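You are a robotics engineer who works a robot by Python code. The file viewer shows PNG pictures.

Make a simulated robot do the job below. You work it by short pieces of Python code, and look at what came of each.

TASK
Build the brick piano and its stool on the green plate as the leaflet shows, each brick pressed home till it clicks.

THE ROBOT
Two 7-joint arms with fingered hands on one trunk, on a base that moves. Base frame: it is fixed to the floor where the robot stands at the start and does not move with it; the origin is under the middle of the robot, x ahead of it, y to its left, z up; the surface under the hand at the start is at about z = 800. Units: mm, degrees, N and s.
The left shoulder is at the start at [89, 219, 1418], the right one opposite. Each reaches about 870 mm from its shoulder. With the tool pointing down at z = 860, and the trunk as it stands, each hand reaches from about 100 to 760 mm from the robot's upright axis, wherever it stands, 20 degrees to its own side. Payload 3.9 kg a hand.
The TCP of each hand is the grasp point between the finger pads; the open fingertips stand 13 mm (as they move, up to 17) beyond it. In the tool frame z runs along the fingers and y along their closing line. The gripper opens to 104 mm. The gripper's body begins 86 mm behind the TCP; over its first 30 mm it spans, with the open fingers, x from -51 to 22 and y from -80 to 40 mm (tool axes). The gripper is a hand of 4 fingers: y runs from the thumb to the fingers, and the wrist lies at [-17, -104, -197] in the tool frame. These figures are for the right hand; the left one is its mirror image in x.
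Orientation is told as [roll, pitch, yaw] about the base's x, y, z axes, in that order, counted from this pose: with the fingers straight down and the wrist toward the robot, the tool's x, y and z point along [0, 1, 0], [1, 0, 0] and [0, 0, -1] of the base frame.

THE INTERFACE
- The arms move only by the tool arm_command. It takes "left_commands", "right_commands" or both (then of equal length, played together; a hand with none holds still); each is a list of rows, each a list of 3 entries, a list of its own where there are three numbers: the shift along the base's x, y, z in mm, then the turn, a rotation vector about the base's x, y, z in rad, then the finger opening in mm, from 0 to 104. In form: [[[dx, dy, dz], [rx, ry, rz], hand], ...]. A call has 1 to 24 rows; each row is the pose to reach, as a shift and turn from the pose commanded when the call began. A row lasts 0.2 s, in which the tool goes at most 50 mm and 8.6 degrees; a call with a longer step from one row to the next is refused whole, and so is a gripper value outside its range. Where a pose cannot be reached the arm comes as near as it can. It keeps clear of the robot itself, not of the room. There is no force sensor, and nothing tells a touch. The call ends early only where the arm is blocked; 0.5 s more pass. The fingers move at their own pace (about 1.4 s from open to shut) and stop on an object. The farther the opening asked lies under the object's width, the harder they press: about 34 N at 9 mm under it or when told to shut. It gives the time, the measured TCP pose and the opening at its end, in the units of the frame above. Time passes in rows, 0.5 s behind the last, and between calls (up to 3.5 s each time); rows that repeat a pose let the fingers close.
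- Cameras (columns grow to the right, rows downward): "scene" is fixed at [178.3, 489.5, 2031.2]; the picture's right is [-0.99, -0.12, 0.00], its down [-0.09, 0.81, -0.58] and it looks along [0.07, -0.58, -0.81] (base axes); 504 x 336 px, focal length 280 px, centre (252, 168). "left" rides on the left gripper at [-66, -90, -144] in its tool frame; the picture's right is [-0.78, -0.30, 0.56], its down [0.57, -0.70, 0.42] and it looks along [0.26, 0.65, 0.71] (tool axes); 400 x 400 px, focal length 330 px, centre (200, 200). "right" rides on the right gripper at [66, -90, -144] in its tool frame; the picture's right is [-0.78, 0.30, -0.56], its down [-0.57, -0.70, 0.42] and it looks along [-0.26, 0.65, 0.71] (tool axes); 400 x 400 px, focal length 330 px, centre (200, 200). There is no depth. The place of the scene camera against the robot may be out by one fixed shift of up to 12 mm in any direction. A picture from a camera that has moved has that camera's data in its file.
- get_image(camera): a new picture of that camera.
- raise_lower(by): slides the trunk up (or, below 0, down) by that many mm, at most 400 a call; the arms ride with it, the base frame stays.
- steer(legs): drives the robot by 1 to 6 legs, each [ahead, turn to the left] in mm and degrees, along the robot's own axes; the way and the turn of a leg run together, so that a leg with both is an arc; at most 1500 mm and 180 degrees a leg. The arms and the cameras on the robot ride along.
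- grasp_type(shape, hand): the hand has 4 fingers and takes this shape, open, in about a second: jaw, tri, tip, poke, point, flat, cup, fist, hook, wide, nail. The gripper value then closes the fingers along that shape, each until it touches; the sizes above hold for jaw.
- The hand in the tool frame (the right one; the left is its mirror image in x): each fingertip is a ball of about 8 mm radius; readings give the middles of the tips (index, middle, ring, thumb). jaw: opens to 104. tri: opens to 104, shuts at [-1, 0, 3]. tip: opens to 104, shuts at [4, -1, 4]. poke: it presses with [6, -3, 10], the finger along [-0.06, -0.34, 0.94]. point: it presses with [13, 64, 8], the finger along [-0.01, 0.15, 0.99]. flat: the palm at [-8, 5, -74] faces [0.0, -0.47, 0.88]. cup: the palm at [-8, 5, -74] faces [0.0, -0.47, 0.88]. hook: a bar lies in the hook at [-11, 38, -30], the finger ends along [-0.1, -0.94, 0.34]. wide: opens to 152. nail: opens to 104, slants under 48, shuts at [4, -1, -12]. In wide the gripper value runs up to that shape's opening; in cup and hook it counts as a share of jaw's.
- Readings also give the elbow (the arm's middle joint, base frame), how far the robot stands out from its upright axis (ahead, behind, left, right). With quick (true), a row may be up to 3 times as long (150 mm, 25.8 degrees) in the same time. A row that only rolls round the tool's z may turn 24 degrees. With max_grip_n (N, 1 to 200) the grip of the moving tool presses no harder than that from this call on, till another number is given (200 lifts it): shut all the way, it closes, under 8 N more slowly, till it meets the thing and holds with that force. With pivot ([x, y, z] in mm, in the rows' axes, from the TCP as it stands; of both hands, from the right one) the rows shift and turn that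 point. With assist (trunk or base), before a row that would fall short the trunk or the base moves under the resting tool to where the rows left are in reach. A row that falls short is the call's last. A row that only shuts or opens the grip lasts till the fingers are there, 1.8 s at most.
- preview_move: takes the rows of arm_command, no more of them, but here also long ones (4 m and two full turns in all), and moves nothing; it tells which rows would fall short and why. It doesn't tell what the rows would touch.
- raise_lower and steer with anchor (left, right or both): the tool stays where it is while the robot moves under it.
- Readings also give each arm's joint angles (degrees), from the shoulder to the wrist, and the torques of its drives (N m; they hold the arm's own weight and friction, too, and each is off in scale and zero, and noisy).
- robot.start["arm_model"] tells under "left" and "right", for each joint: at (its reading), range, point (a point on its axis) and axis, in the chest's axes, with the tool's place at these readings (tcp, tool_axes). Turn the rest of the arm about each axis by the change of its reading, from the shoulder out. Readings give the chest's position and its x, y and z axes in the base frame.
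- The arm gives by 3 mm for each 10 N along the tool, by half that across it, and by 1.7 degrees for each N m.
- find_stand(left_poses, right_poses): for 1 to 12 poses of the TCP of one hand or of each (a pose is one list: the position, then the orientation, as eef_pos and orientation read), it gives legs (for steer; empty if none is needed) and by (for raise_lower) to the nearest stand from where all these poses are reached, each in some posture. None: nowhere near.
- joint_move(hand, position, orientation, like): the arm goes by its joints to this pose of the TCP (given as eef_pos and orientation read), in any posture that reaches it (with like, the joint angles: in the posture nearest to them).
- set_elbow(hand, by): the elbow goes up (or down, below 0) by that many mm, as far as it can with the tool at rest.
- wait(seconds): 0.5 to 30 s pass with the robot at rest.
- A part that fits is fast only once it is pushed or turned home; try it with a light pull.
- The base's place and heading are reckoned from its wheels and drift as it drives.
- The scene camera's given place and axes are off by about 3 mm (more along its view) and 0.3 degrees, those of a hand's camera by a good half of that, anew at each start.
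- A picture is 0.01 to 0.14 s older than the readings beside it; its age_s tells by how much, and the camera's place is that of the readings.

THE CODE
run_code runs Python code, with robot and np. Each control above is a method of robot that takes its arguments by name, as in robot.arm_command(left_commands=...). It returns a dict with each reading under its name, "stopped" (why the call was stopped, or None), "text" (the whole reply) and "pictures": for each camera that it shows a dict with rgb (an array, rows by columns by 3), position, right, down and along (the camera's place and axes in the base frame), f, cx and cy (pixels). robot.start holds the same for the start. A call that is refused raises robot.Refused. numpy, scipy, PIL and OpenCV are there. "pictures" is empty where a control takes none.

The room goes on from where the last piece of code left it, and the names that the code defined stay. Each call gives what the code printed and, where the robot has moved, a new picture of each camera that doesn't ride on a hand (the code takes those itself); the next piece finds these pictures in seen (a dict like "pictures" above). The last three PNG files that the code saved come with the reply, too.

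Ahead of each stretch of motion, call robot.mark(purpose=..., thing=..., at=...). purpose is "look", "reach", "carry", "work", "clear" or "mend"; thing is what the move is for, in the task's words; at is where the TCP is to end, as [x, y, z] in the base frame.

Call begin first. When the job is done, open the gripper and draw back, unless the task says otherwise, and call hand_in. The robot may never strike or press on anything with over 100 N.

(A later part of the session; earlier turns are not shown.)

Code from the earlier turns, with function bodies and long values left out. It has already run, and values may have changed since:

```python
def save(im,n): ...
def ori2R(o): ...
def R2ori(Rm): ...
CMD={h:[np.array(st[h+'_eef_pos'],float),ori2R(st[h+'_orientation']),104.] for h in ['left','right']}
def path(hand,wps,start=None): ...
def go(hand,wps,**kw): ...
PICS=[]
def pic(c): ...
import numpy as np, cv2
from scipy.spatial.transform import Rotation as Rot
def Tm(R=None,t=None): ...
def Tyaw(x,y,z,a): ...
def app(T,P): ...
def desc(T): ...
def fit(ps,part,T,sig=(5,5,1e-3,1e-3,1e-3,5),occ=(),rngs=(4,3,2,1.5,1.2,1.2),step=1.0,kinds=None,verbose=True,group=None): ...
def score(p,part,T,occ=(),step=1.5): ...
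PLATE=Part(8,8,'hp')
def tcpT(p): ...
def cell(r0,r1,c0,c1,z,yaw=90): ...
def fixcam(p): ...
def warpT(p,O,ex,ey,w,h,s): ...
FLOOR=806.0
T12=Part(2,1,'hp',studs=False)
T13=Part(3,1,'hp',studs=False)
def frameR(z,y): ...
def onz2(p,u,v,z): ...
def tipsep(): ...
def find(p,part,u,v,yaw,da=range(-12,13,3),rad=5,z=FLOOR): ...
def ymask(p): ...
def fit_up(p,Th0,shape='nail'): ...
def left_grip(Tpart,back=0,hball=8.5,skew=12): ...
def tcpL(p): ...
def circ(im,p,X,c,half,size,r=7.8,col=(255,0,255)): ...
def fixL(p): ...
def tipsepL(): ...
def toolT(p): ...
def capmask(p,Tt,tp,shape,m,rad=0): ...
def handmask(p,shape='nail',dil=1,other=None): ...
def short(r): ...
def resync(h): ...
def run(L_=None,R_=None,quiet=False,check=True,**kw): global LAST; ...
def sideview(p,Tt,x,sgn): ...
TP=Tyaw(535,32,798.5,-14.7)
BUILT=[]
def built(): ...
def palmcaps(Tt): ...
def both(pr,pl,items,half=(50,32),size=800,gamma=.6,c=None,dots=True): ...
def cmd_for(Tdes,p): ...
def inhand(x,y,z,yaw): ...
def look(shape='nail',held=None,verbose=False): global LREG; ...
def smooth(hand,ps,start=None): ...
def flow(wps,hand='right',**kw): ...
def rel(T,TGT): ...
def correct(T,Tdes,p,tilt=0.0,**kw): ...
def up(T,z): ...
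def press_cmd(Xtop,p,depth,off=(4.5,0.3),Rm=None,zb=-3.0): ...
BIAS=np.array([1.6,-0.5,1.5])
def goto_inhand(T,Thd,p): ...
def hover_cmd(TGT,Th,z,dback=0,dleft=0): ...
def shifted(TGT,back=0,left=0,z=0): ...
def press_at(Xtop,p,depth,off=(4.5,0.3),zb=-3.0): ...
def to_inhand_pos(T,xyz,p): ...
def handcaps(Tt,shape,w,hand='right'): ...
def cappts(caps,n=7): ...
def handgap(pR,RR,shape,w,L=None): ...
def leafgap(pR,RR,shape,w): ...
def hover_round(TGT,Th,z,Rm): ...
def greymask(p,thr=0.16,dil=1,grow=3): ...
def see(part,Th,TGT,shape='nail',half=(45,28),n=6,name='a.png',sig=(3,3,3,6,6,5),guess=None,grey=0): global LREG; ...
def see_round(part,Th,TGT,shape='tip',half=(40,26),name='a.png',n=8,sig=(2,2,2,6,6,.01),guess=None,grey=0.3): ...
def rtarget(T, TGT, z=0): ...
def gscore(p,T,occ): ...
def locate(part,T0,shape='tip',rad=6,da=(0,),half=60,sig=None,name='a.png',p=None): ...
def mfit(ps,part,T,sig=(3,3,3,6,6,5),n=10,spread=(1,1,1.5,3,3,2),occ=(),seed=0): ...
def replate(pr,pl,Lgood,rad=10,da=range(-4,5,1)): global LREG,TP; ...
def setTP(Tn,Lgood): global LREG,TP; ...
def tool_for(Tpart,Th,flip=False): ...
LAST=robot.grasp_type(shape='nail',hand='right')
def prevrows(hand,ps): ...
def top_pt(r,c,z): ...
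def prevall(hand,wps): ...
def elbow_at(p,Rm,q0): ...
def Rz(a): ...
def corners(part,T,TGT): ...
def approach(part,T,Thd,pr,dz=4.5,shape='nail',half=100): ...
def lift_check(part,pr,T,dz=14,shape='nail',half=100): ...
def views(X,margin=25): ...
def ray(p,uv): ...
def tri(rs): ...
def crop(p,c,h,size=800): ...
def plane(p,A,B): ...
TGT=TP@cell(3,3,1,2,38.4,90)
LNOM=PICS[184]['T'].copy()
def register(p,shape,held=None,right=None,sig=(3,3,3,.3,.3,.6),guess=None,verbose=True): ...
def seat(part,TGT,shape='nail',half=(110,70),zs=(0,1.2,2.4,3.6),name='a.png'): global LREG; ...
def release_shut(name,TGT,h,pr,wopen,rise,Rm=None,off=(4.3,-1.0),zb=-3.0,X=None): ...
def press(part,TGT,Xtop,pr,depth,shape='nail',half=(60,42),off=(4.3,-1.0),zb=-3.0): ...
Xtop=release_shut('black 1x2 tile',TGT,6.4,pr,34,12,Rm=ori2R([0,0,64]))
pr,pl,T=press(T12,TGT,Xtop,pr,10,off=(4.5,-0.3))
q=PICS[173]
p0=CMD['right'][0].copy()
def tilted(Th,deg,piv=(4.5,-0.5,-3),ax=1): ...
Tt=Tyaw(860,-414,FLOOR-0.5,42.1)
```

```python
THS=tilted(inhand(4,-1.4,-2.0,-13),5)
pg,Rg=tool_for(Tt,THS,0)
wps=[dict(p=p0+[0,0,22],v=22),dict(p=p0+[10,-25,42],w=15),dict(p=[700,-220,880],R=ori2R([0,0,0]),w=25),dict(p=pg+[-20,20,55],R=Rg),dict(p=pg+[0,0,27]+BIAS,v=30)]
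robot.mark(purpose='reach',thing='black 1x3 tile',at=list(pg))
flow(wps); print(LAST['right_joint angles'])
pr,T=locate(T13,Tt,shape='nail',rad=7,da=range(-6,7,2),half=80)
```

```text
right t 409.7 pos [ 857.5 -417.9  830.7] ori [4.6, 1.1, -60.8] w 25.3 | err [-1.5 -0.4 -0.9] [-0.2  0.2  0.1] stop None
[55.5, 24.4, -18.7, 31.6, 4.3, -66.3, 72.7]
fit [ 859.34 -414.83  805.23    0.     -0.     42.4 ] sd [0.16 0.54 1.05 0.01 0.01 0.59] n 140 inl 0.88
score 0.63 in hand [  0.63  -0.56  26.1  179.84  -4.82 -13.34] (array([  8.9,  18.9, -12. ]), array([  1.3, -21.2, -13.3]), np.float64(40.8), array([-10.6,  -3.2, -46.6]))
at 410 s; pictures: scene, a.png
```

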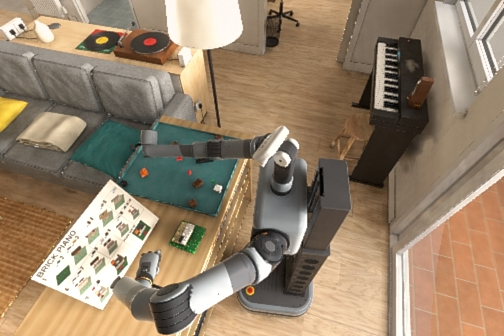

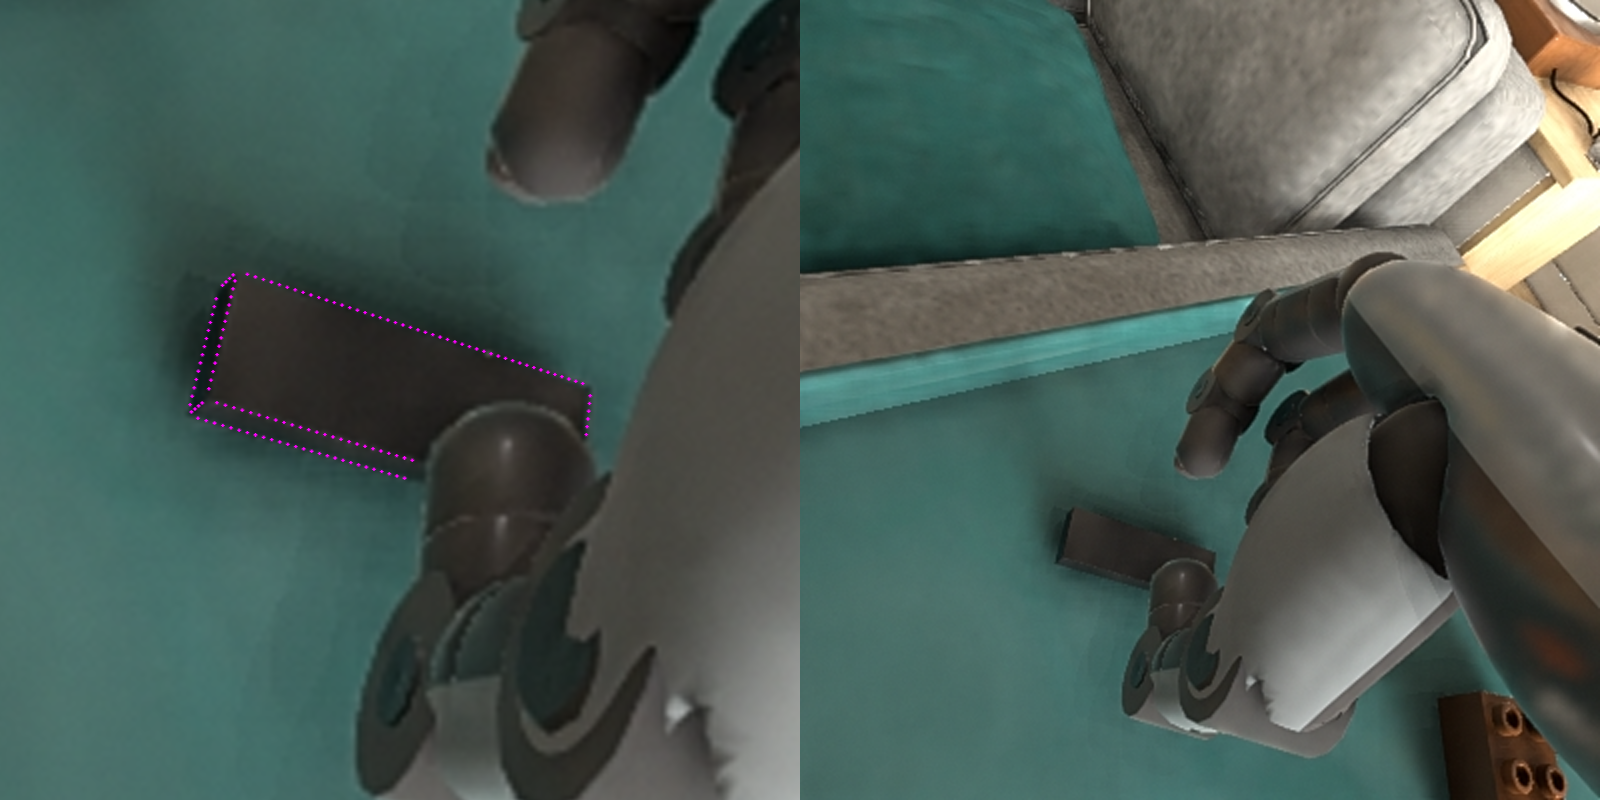

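```python
pc,Rc=goto_inhand(T,THS,pr)
go('right',[dict(p=pc+[0,0,13],R=Rc,w=20),dict(p=pc+[0,0,4])]); print(LAST['right_joint angles'])
pr,T=locate(T13,T,shape='nail',rad=3,da=(-1,0,1),half=80); print(desc(THS))
```

```text
right t 412.8 pos [ 857.6 -419.9  807.7] ori [4.9, 1.0, -60.5] w 19.6 | err [-0.7 -1.7  0.4] [-0.1  0.2  0. ] stop None
[56.0, 23.3, -20.0, 26.6, 4.5, -61.6, 73.8]
fit [ 860.67 -416.02  804.85    0.      0.     42.12] sd [0.23 0.73 1.28 0.01 0.01 0.67] n 117 inl 0.93
score 0.70 in hand [   4.21   -2.62    1.41 -179.91   -5.07  -12.63] (array([  8.9,  14.8, -12. ]), array([  1. , -18.2, -13.6]), np.float64(34.0), array([-10.6,  -3.2, -46.6]))
[  3.92  -1.38  -2.03 180.    -5.   -13.  ]
at 413 s; pictures: scene, a.png
```

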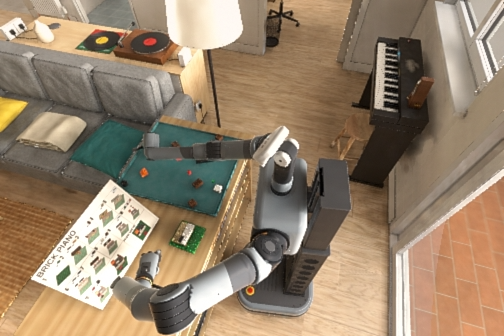

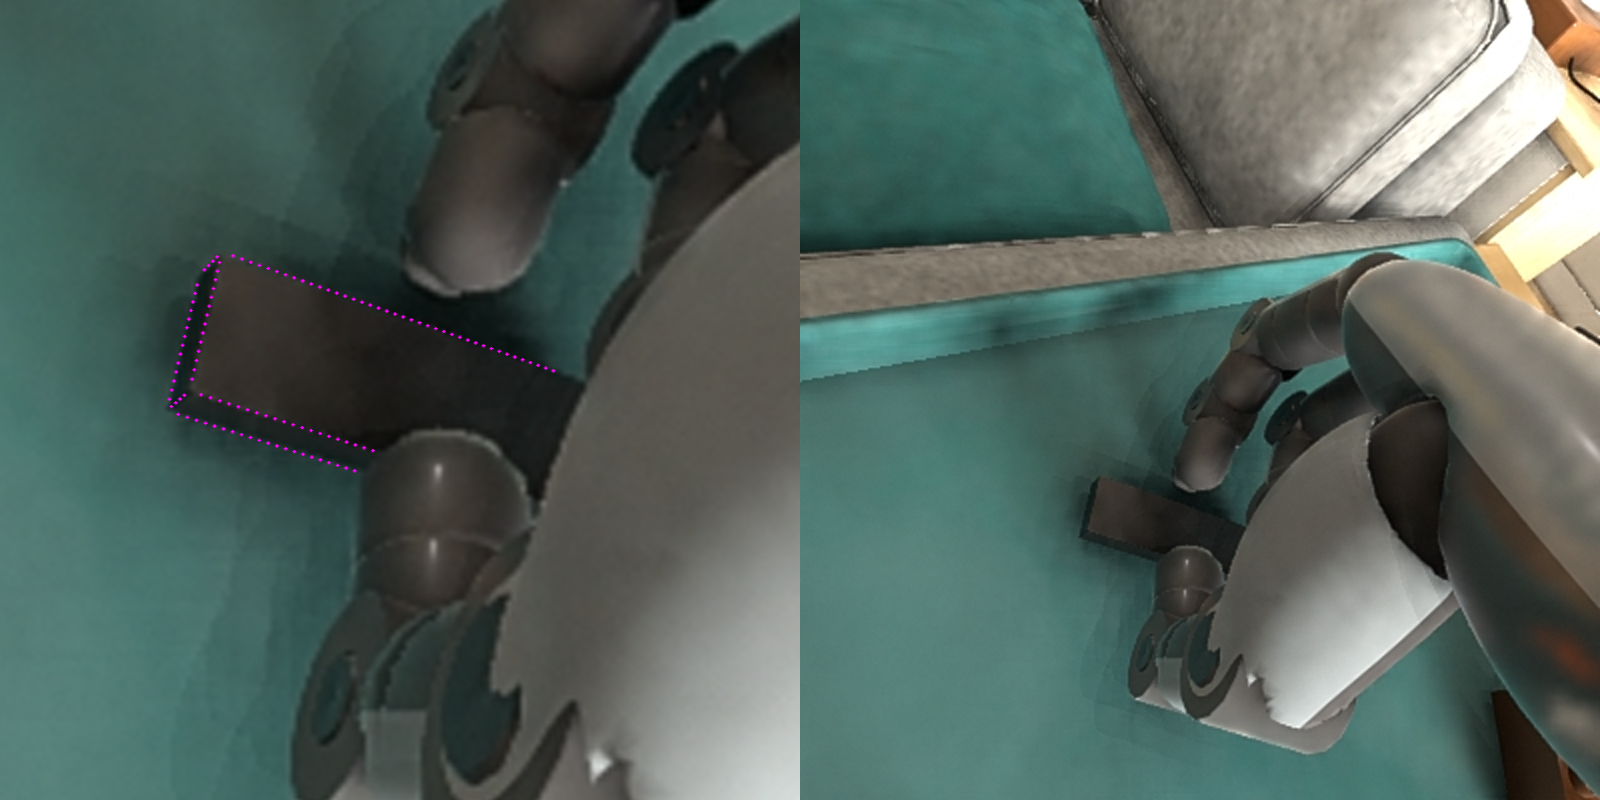

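```python
pc,Rc=goto_inhand(T,THS,pr)
go('right',[dict(p=pc+[0,0,-0.3],n=2),dict(w=0),dict(n=3)],max_grip_n=8)
pr,T=locate(T13,T,shape='nail',rad=3,da=(-4,-2,0,2,4),half=80,sig=(3,3,1.0,2,2,4))
```

```text
right t 417.0 pos [ 856.6 -417.7  803.5] ori [4.8, 1.0, -60.4] w 11.7 | err [-1.5 -1.  -0.1] [-0.1  0.3  0.1] stop None
fit [ 858.95 -415.31  804.77   -0.18    0.11   43.6 ] sd [0.3  0.59 0.92 1.44 1.48 0.99] n 94 inl 0.99
score 0.75 in hand [  2.84  -0.72  -2.28 179.92  -5.3  -14.08] (array([  8.1,  11.8, -12.4]), array([  1.3, -15.3, -14.4]), np.float64(28.0), array([-10.4,  -3.5, -51.8]))
at 417 s; pictures: scene, a.png
```

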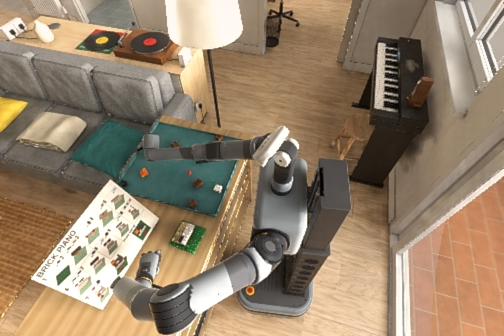

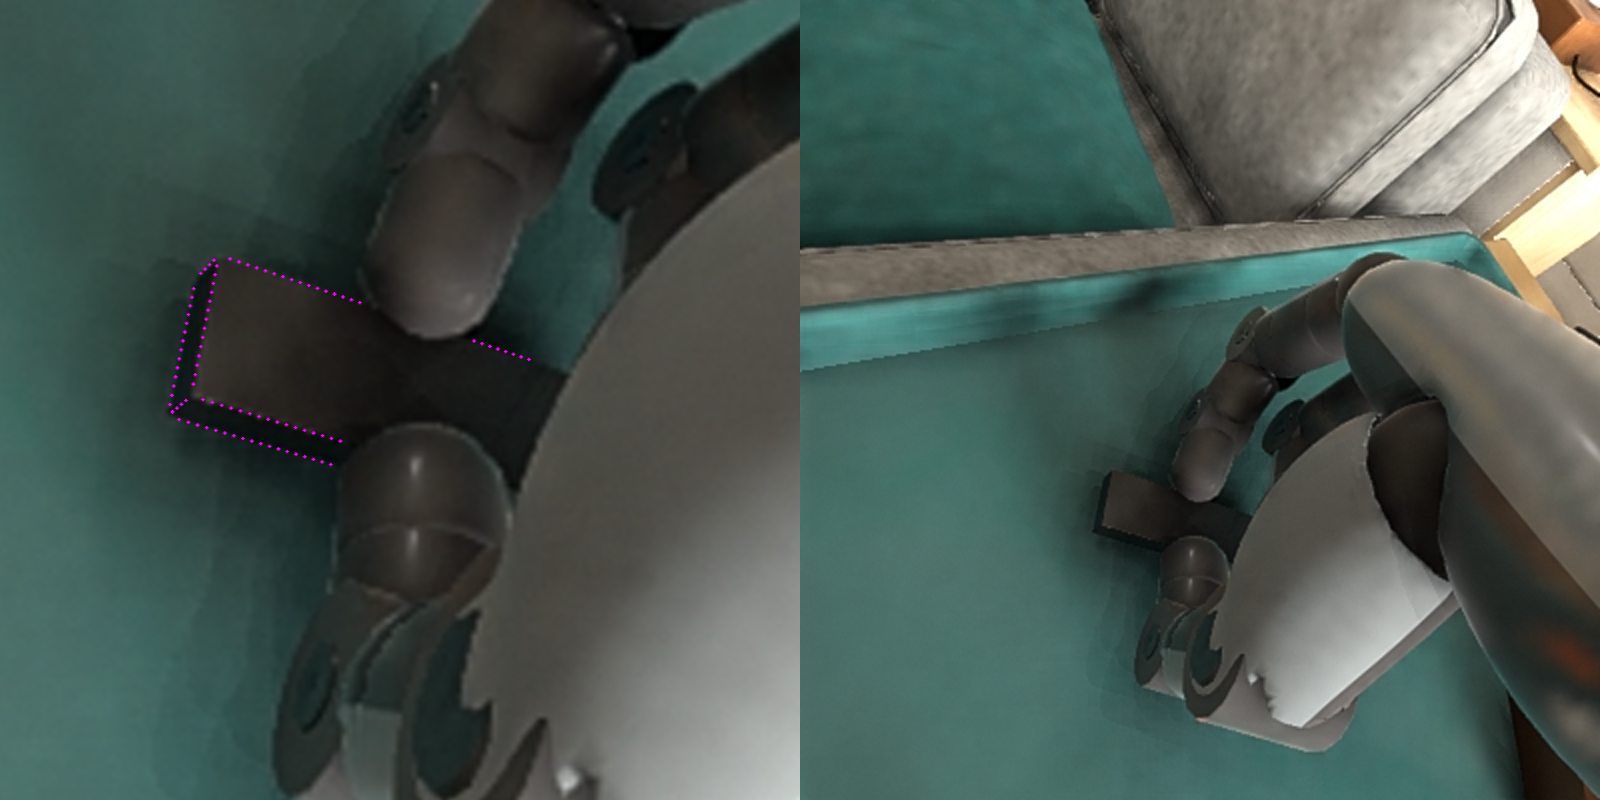

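```python
TGT=TP@cell(3,3,4,6,38.4,90)
Th=np.linalg.inv(tcpT(pr))@T
ph,Rh=hover_cmd(TGT,Th,11); print(ph,R2ori(Rh))
robot.mark(purpose='carry',thing='black 1x3 tile',at=list(ph-[0,0,8]))
pr,T,Th=lift_check(T13,pr,T,dz=10,half=80)
```

```text
[540.91788147   7.93813592 846.86006179] [  5.12593933   1.36787988 -28.61758917]
right t 418.0 pos [ 858.6 -417.4  815.4] ori [4.8, 1.0, -60.4] w 11.2 | err [ 0.5 -0.7  1.8] [-0.1  0.3  0.1] stop None
fit [ 859.81 -415.2   814.72   -0.57   -0.44   41.93] sd [0.43 1.09 1.83 2.01 2.18 1.14] n 100 inl 0.98
score 0.72 in hand [  2.55  -0.43  -1.35 179.41  -4.69 -12.52] (array([  8.1,  11.8, -12.4]), array([  0. , -15. , -14.2]), np.float64(28.1), array([-11.5,  -1.8, -56.7]))
at 418 s; pictures: scene, a.png
```

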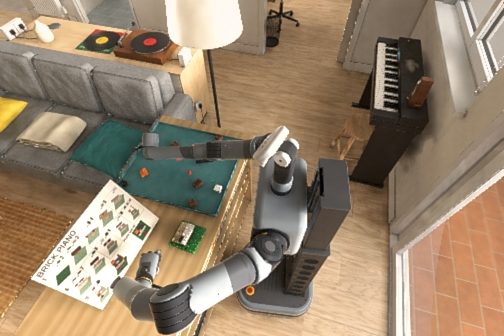

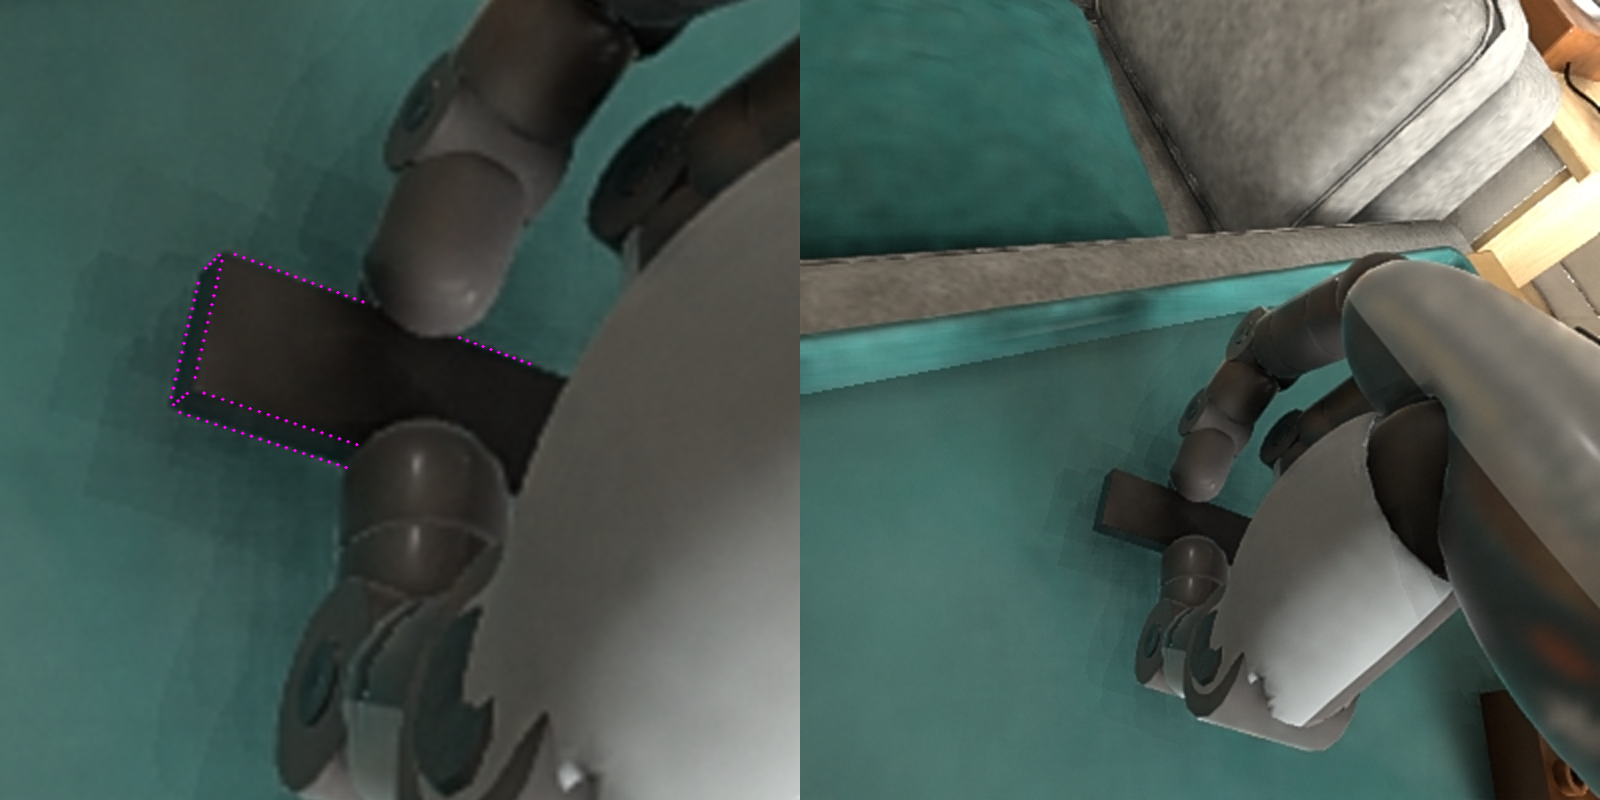

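```python
ph,Rh=hover_cmd(TGT,Th,10); ph=ph-BIAS+np.array([0.3,0.3,1.5]); p0=CMD['right'][0]
carry=[dict(p=p0+[-14,14,22],v=14),dict(p=[760,-290,850],v=28),dict(p=ph+[12,-30,10],R=Rh,v=32,om=6),dict(p=ph,v=18)]
print(min(leafgap(p,R_,'nail',12) for p,R_,w in path('right',carry)),handgap(ph,Rh,'nail',12),len(path('right',carry)))
flow(carry)
print(tipsep(),LAST['right_joint angles'])
pr,pl,T,Th2=see(T13,Th,TGT,half=(75,42),n=6)
```

```text
92.2 (np.float64(113.3), array([ 483.,   98., 1009.]), array([606., 172., 959.])) 22
right t 425.2 pos [540.1   7.8 847.9] ori [4.5, 1.9, -27.1] w 10.9 | err [ 0.6 -1.2  1.1] [ 0.2  0.3 -0. ] stop None
(array([  7.5,  10.9, -12. ]), array([  0.4, -15.3, -13.2]), np.float64(27.2), array([-11.5,  -1.8, -56.7])) [13.7, 6.2, -54.6, 114.0, -21.4, -107.9, 78.9]
score 1.35 fit [539.74  11.92 849.15  -2.09  -1.82  71.52] sd [0.35 0.25 0.44 1.01 1.46 0.87] n 226 inl 0.83
in hand [  3.6   -2.06  -2.53 176.85  -2.91  -9.63] cmd-act [-0.4  1.   0.6]
off target: back -0.46 left 0.77 up 12.25 | rot about back 1.7 left -2.1 up -3.9
at 427 s; pictures: scene, a.png
```

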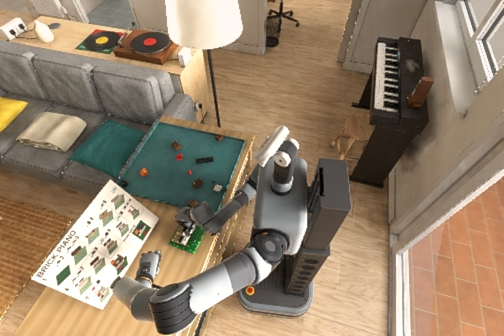

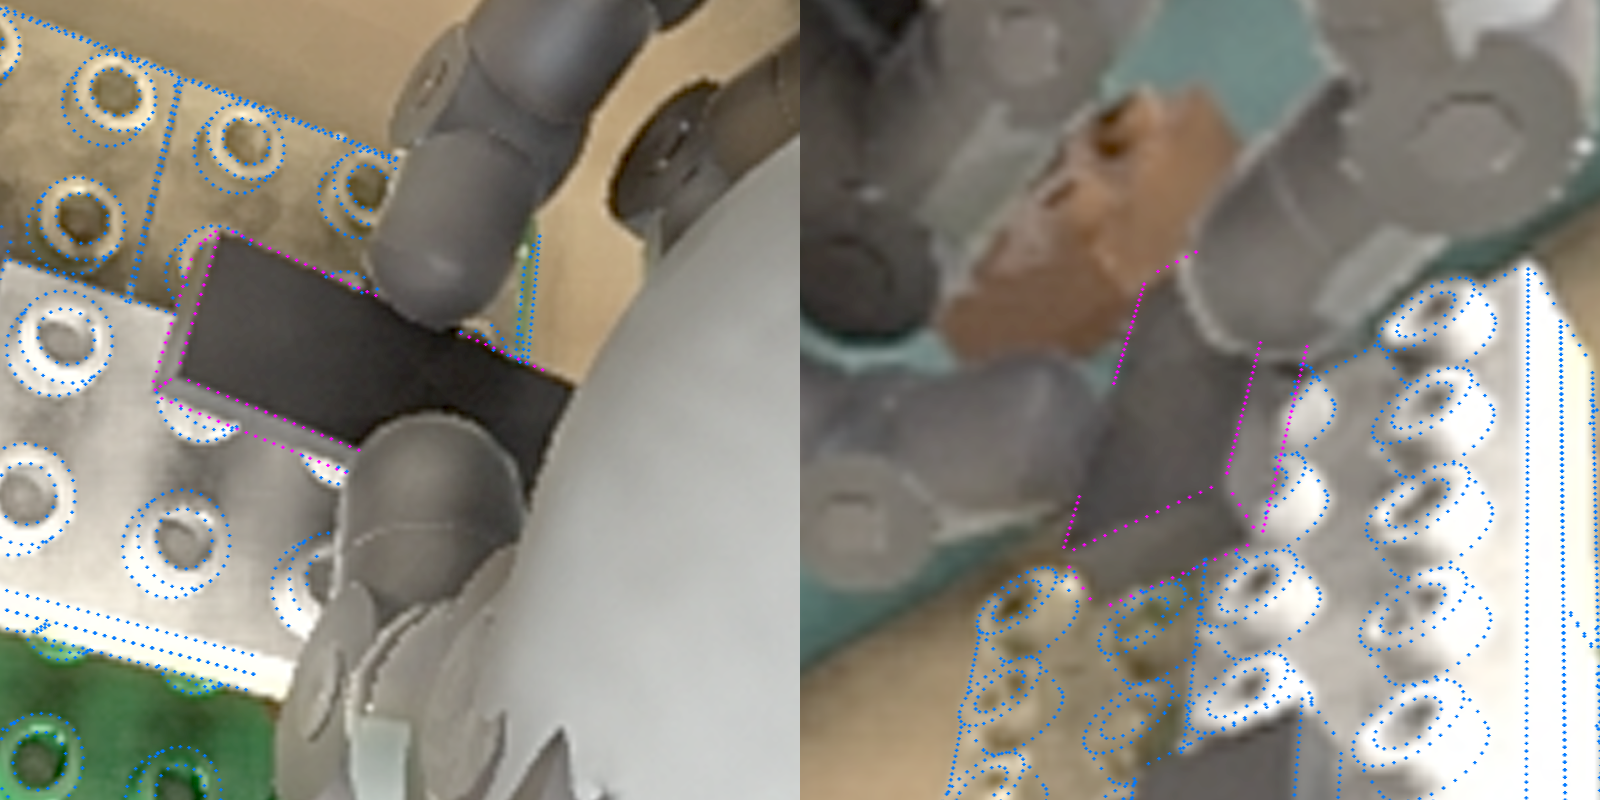

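```python
go('right',[correct(T,up(TGT,5.8),pr,tilt=0.8,v=3.5)])
pr,pl,T,Th2=see(T13,Th2,TGT,half=(75,42),n=5)
```

```text
right t 430.1 pos [538.7   6.1 841.7] ori [2.7, 2.9, -23.4] w 10.9 | err [-1.2 -2.   1.2] [-0.1 -0.1 -0.2] stop None
score 1.30 fit [540.35  11.09 842.27  -0.68  -1.    76.11] sd [0.28 0.3  0.41 0.84 1.53 0.69] n 230 inl 0.86
in hand [  3.7   -1.87  -2.25 177.03  -2.15 -10.46] cmd-act [-0.5  1.   0.7]
off target: back 0.34 left 0.13 up 5.37 | rot about back 1.0 left -0.7 up 0.7
at 432 s; pictures: scene, a.png
```

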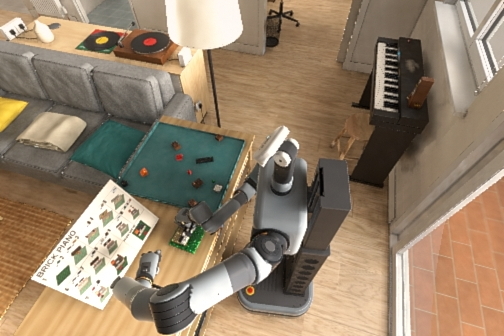

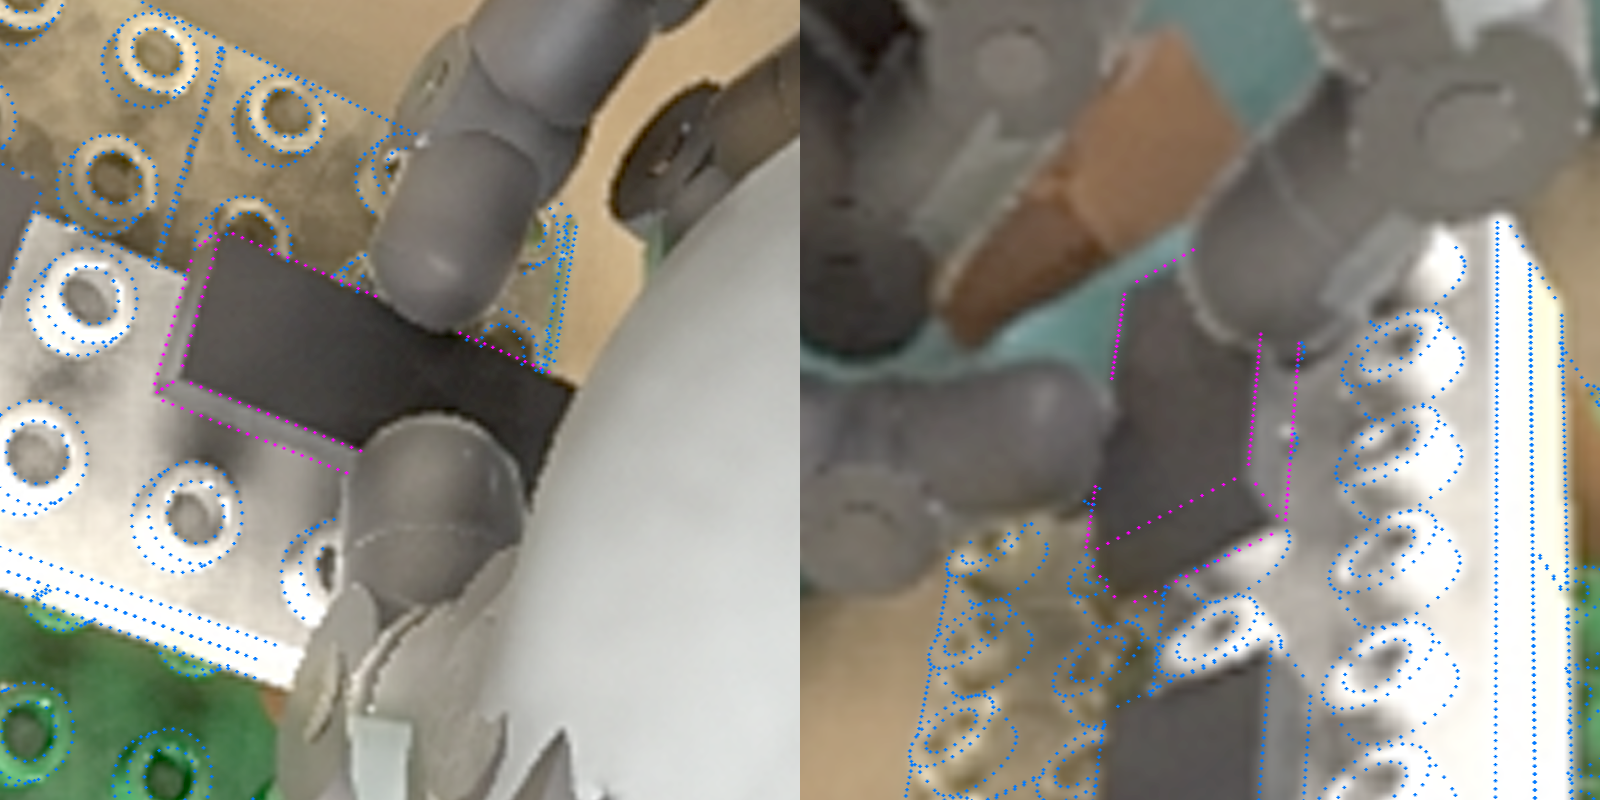

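```python
wp=correct(T,up(TGT,4.0),pr,tilt=0.5)
go('right',[wp,dict(p=wp['p']+[0,0,-2.5])])
pr,pl,T,Th2=see(T13,Th2,TGT,half=(75,42),n=5)
```

```text
right t 434.8 pos [538.6   7.7 839.2] ori [2.5, 3.3, -24.0] w 8.8 | err [-0.9 -0.4  2.6] [ 0.3 -0.1 -0. ] stop None
score 0.73 fit [539.96  11.63 843.2   -0.26   1.42  76.11] sd [0.4  0.42 0.68 1.78 3.04 1.04] n 230 inl 0.71
in hand [  4.29  -3.39  -4.33 177.04  -4.56 -10.81] cmd-act [-1.6  1.5 -1.9]
off target: back -0.17 left 0.54 up 6.30 | rot about back -1.4 left -0.3 up 0.7
at 437 s; pictures: scene, a.png
```

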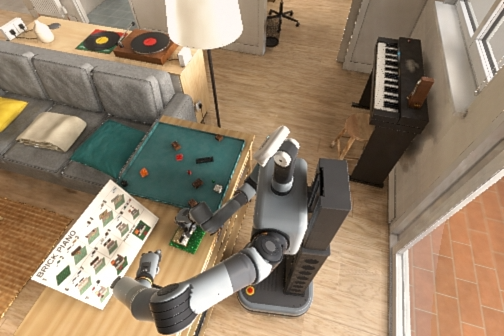

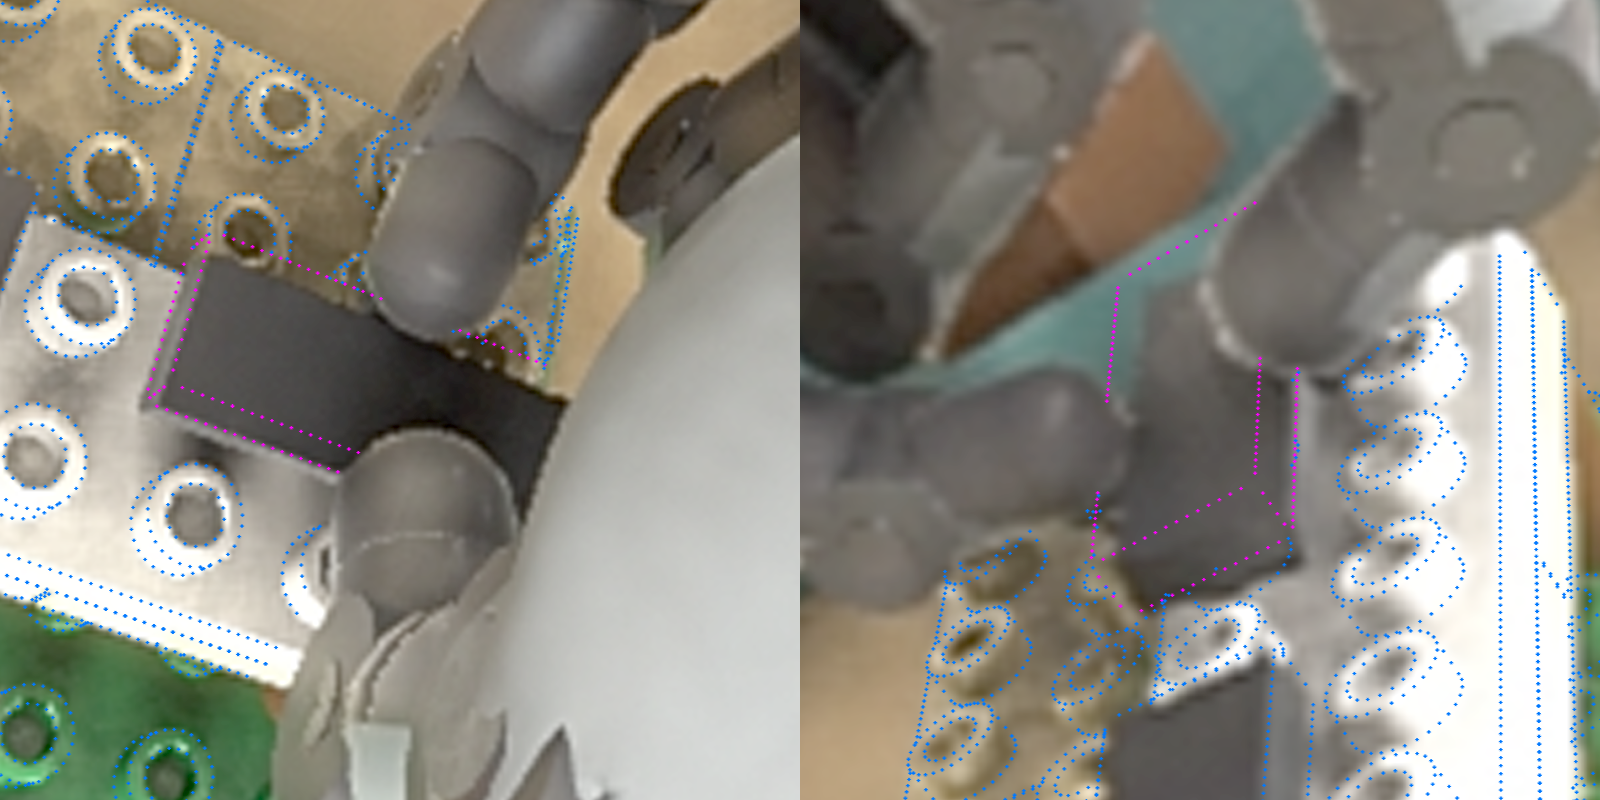

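```python
print(tipsep())
res=[]
for roll in (-25,-18,-10,0,10):
    for z in (0.5,2,3.5):
        T0=up(TGT,z); T0[:3,:3]=Rot.from_rotvec(np.radians(roll)*TP[:3,1]).as_matrix()@T0[:3,:3]
        T1=fit([pr,pl],T13,T0,sig=(2,2,3,10,10,3),rngs=(3,2,1.5,1.2),occ=built(),verbose=False)
        res.append((sum(score(p,T13,T1,built(),1.0) for p in (pr,pl)),T1))
res.sort(key=lambda x:-x[0])
for s,T1 in res[:4]: print(round(s,2),end=' '); rel(T1,TGT)
T=res[0][1]
save(np.vstack([both(pr,pl,[(T13,T)],half=(60,36)),both(pr,pl,[(T13,T)],half=(60,36),dots=False,gamma=.45)]),'a.png')
```

```text
(array([  7.8,  10.4, -12.8]), array([ -0.1, -16.2, -11.3]), np.float64(27.8), array([-11.5,  -1.8, -56.7]))
1.38 off target: back -0.08 left -0.25 up 2.89 | rot about back -0.1 left -10.4 up 0.2
1.38 off target: back -0.10 left -0.24 up 2.93 | rot about back -0.1 left -10.4 up 0.2
1.38 off target: back -0.05 left -0.28 up 2.84 | rot about back -0.2 left -10.4 up 0.2
1.37 off target: back -0.05 left -0.23 up 2.93 | rot about back -0.1 left -10.9 up 0.2
at 437 s; pictures: a.png
```

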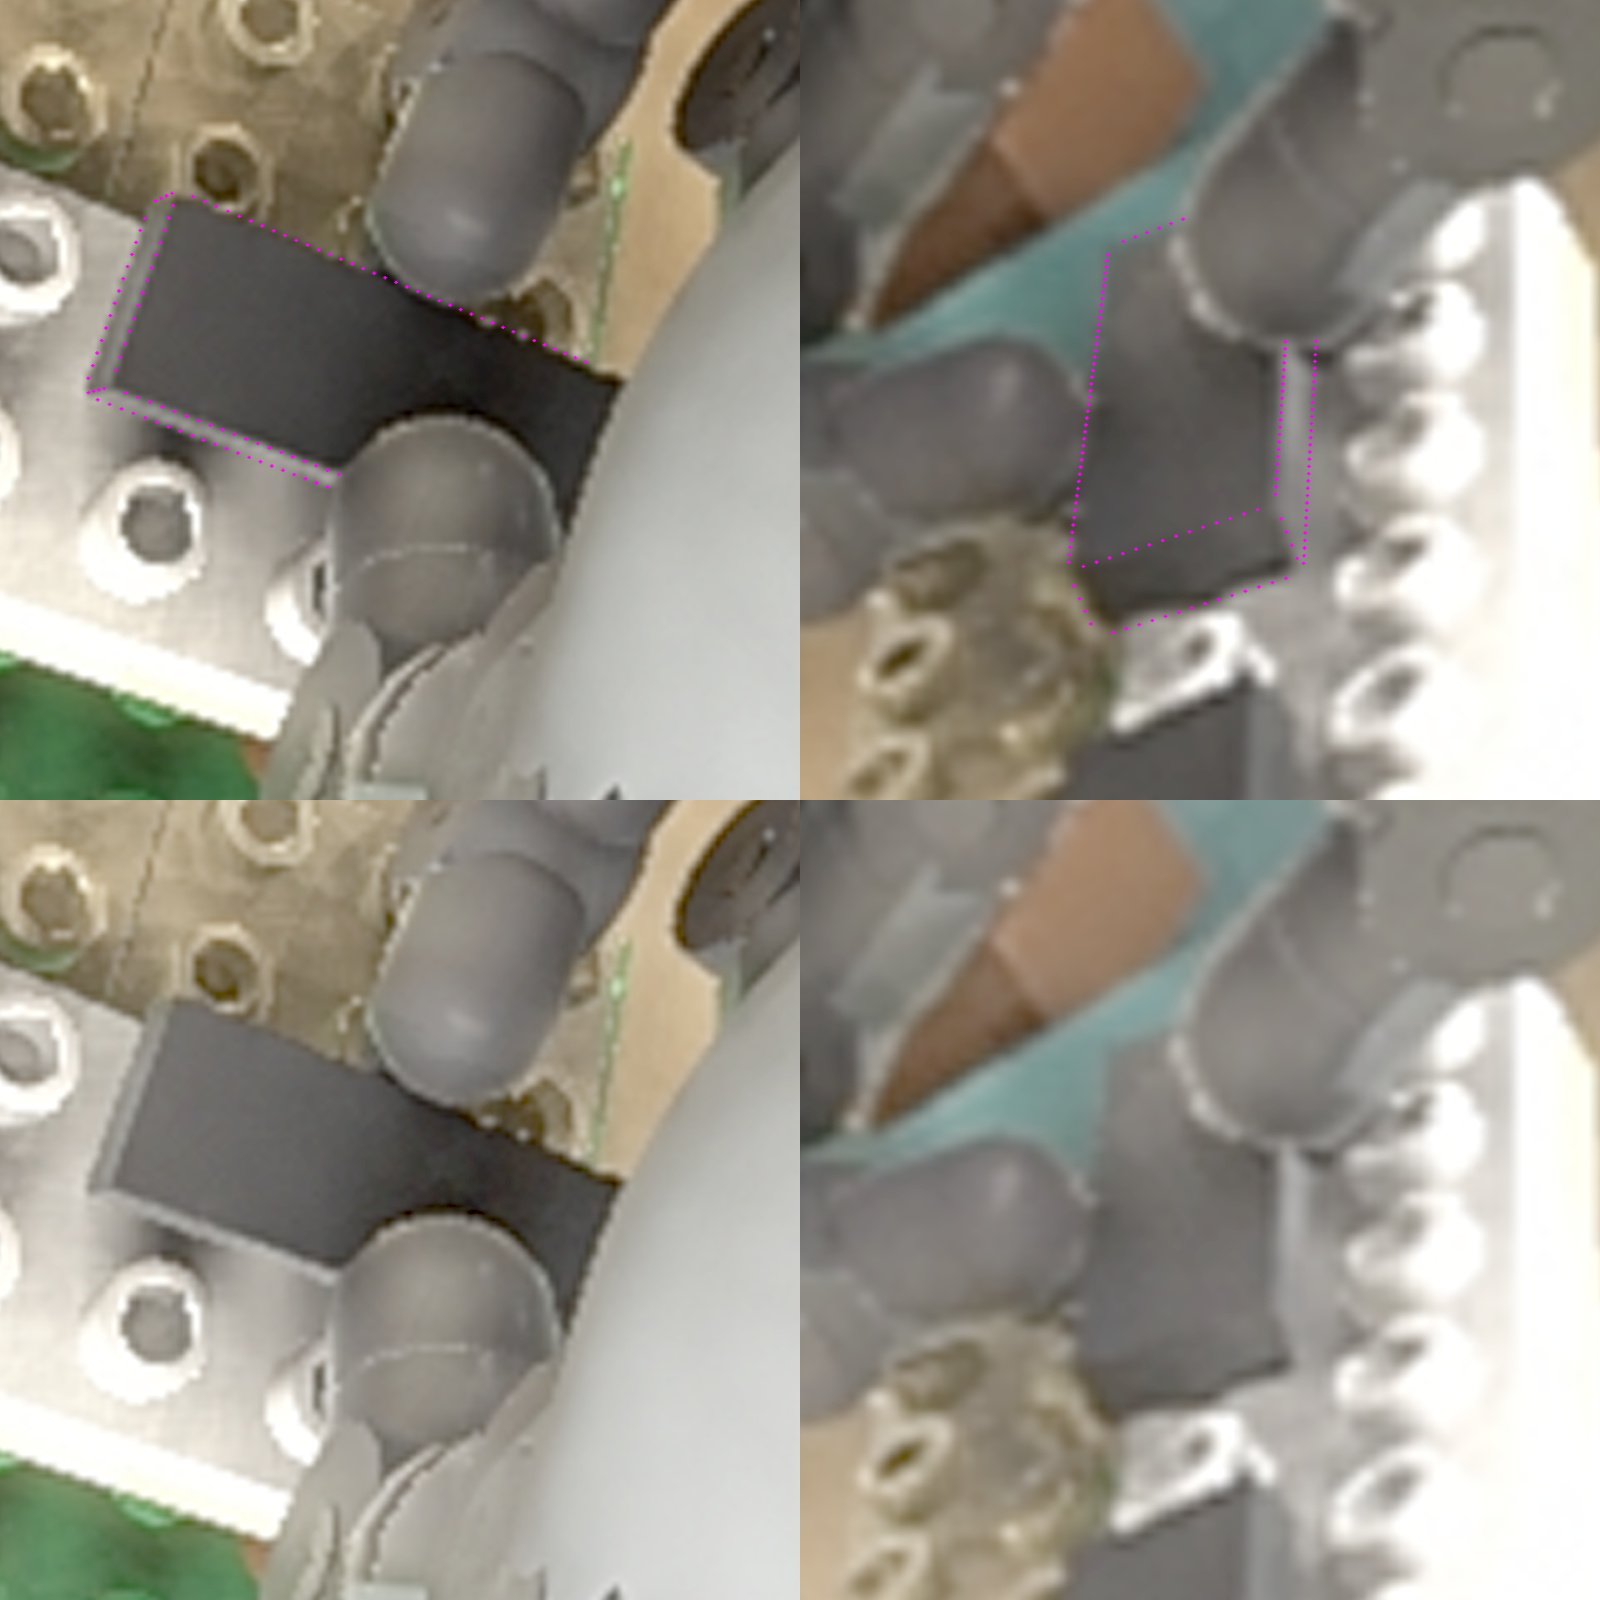

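```python
Xtop=release_shut('black 1x3 tile',TGT,6.4,pr,15.5,16,Rm=ori2R([0,0,-20]))
pr=pic('right'); pl=pic('left'); register(pr,'nail',held=(T13,T)); register(pl,'nail',held=(T13,T),right=pr,sig=(2,2,2,.2,.2,.3)); LREG=pl['T'].copy()
def widefit(part,TGT,pr,pl,rolls=(-18,-10,0,10),zs=(0.5,2,3.5),axis=1):
    res=[]
    for roll in rolls:
        for z in zs:
            T0=up(TGT,z); T0[:3,:3]=Rot.from_rotvec(np.radians(roll)*TP[:3,axis]).as_matrix()@T0[:3,:3]
            T1=fit([pr,pl],part,T0,sig=(2,2,3,10,10,3),rngs=(3,2,1.5,1.2),occ=built(),verbose=False)
            res.append((sum(score(p,part,T1,built(),1.0) for p in (pr,pl)),T1))
    res.sort(key=lambda x:-x[0])
    for s,T1 in res[:2]: print(round(s,2),end=' '); rel(T1,TGT)
    return res[0][1]
T=widefit(T13,TGT,pr,pl)
save(both(pr,pl,[(T13,T)]+built()+[(PLATE,TP)],half=(75,42)),'a.png')
```

```text
right t 438.6 pos [540.    8.  853.3] ori [2.4, 3.3, -23.9] w 16.1 | err [ 0.5 -0.1  0.7] [ 0.2 -0.1  0.1] stop None
right t 439.5 pos [537.9   8.6 853.7] ori [-0.4, 0.1, -20.2] w 1.1 | err [0.1 0.4 0.1] [-0.3  0.2 -0.2] stop None
reg right [np.float64(1.97), np.float64(2.05), np.float64(2.05)] [536.86  37.28 798.96   0.23  -0.1  -13.66]
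reg left [np.float64(1.1), np.float64(1.17), np.float64(1.89)] [535.52  36.5  798.68   0.02   0.05 -14.65]
1.46 off target: back 0.07 left -0.35 up 2.53 | rot about back -1.1 left -11.9 up 0.6
1.46 off target: back -0.01 left -0.37 up 2.86 | rot about back -1.7 left -12.7 up 0.4
at 440 s; pictures: scene, a.png
```

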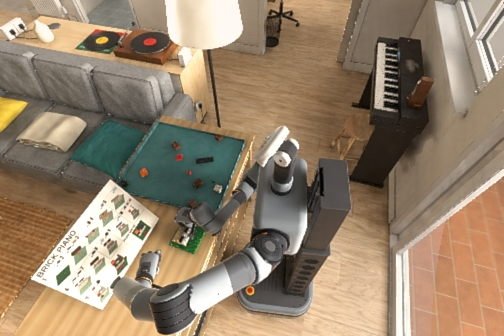

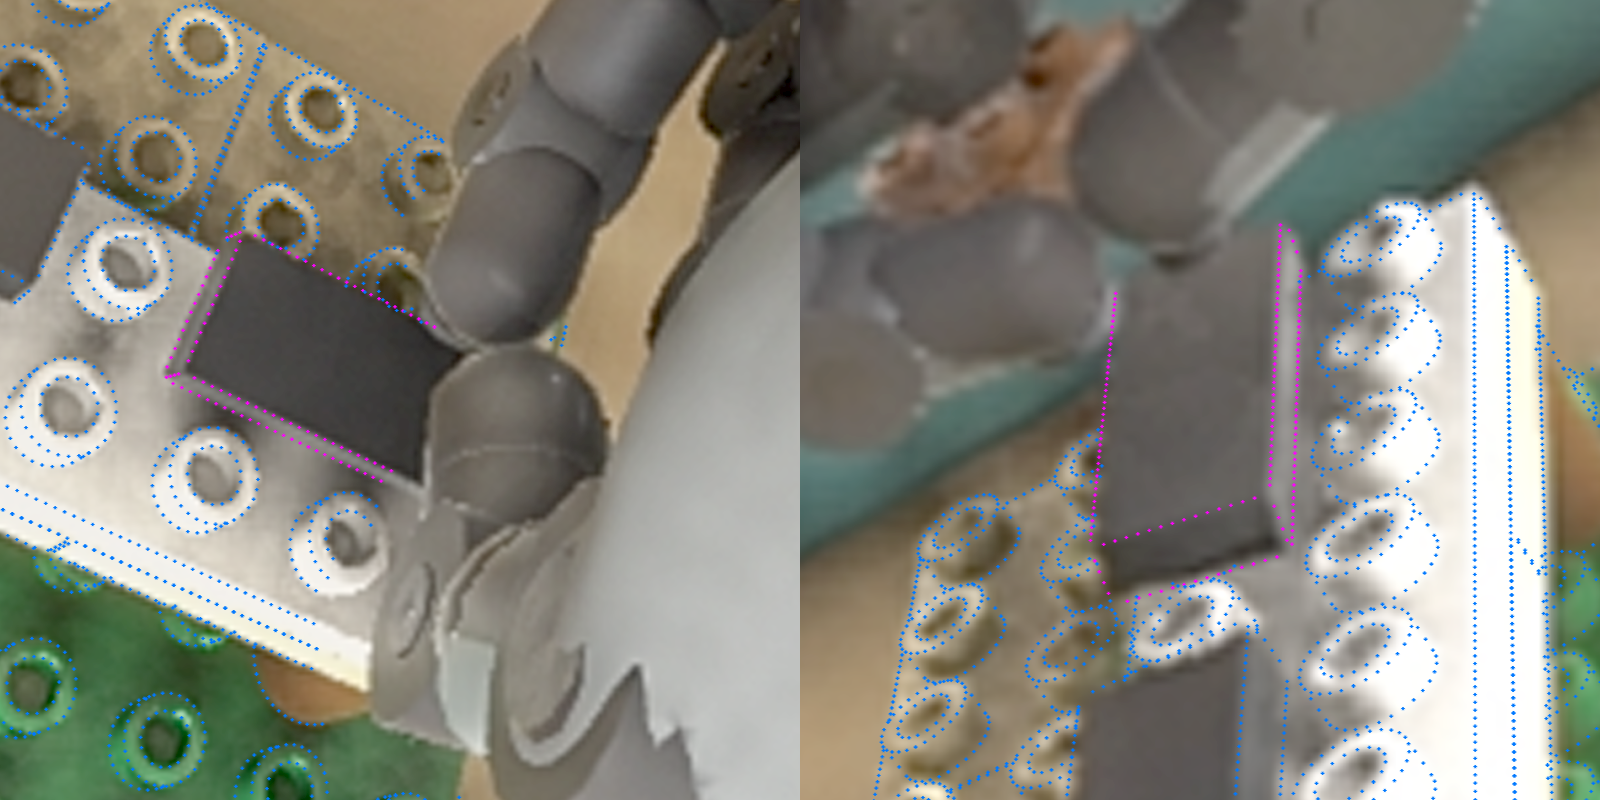

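```python
def moveTP(Tn,pl,pr=None):
    global TP,LNOM,LREG
    D=Tn@np.linalg.inv(TP); LNOM=D@pl['T']; LREG=LNOM.copy(); pl['T']=LNOM.copy()
    if pr is not None: pr['T']=D@pr['T']
    TP=Tn.copy(); return D
D=moveTP(Tyaw(536.3,36.8,798.5,-13.8),pl,pr); T=D@T
TGT=TP@cell(3,3,4,6,38.4,90)
Xtop=app(TGT,[0,0,6.4])+TP[:3,:3]@[2.0,0,0]
pc=press_at(Xtop,pr,3,off=(4.3,-0.5))
robot.mark(purpose='work',thing='black 1x3 tile',at=list(pc))
go('right',[dict(w=0),dict(p=pc+[0,0,10]),dict(p=pc,v=3.4)])
pr=pic('right'); pl=pic('left'); register(pr,'nail',held=(T13,T)); register(pl,'nail',held=(T13,T),right=pr,sig=(2,2,2,.2,.2,.3)); LREG=pl['T'].copy()
T=widefit(T13,TGT,pr,pl,rolls=(-10,0,8),zs=(0.3,2)); print(tipsep(),(CMD['right'][0]-tcpT(pr)[:3,3]).round(1))
save(both(pr,pl,[(T13,T)]+built()+[(PLATE,TP)],half=(75,42)),'a.png')
```

```text
right t 441.3 pos [539.4   6.  842.6] ori [0.0, 0.0, -20.2] w 0.0 | err [ 0.1 -1.7  4.3] [ 0.   0.  -0.2] stop None
reg right [np.float64(0.78), np.float64(2.1), np.float64(2.1)] [535.73  38.75 799.19   0.25   0.13 -13.78]
reg left [np.float64(1.92)] [536.68  36.38 798.14   0.03   0.05 -13.83]
1.36 off target: back -0.31 left -0.21 up 2.60 | rot about back -0.2 left 3.4 up 0.5
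1.36 off target: back -0.24 left -0.21 up 2.62 | rot about back -0.2 left 3.0 up 0.5
(array([  6.6,   0.8, -13.6]), array([ -0.8,  -5.7, -14.7]), np.float64(9.9), array([-10.6,  -2.1, -56.6])) [-0.3  1.4 -2.3]
at 441 s; pictures: scene, a.png
```

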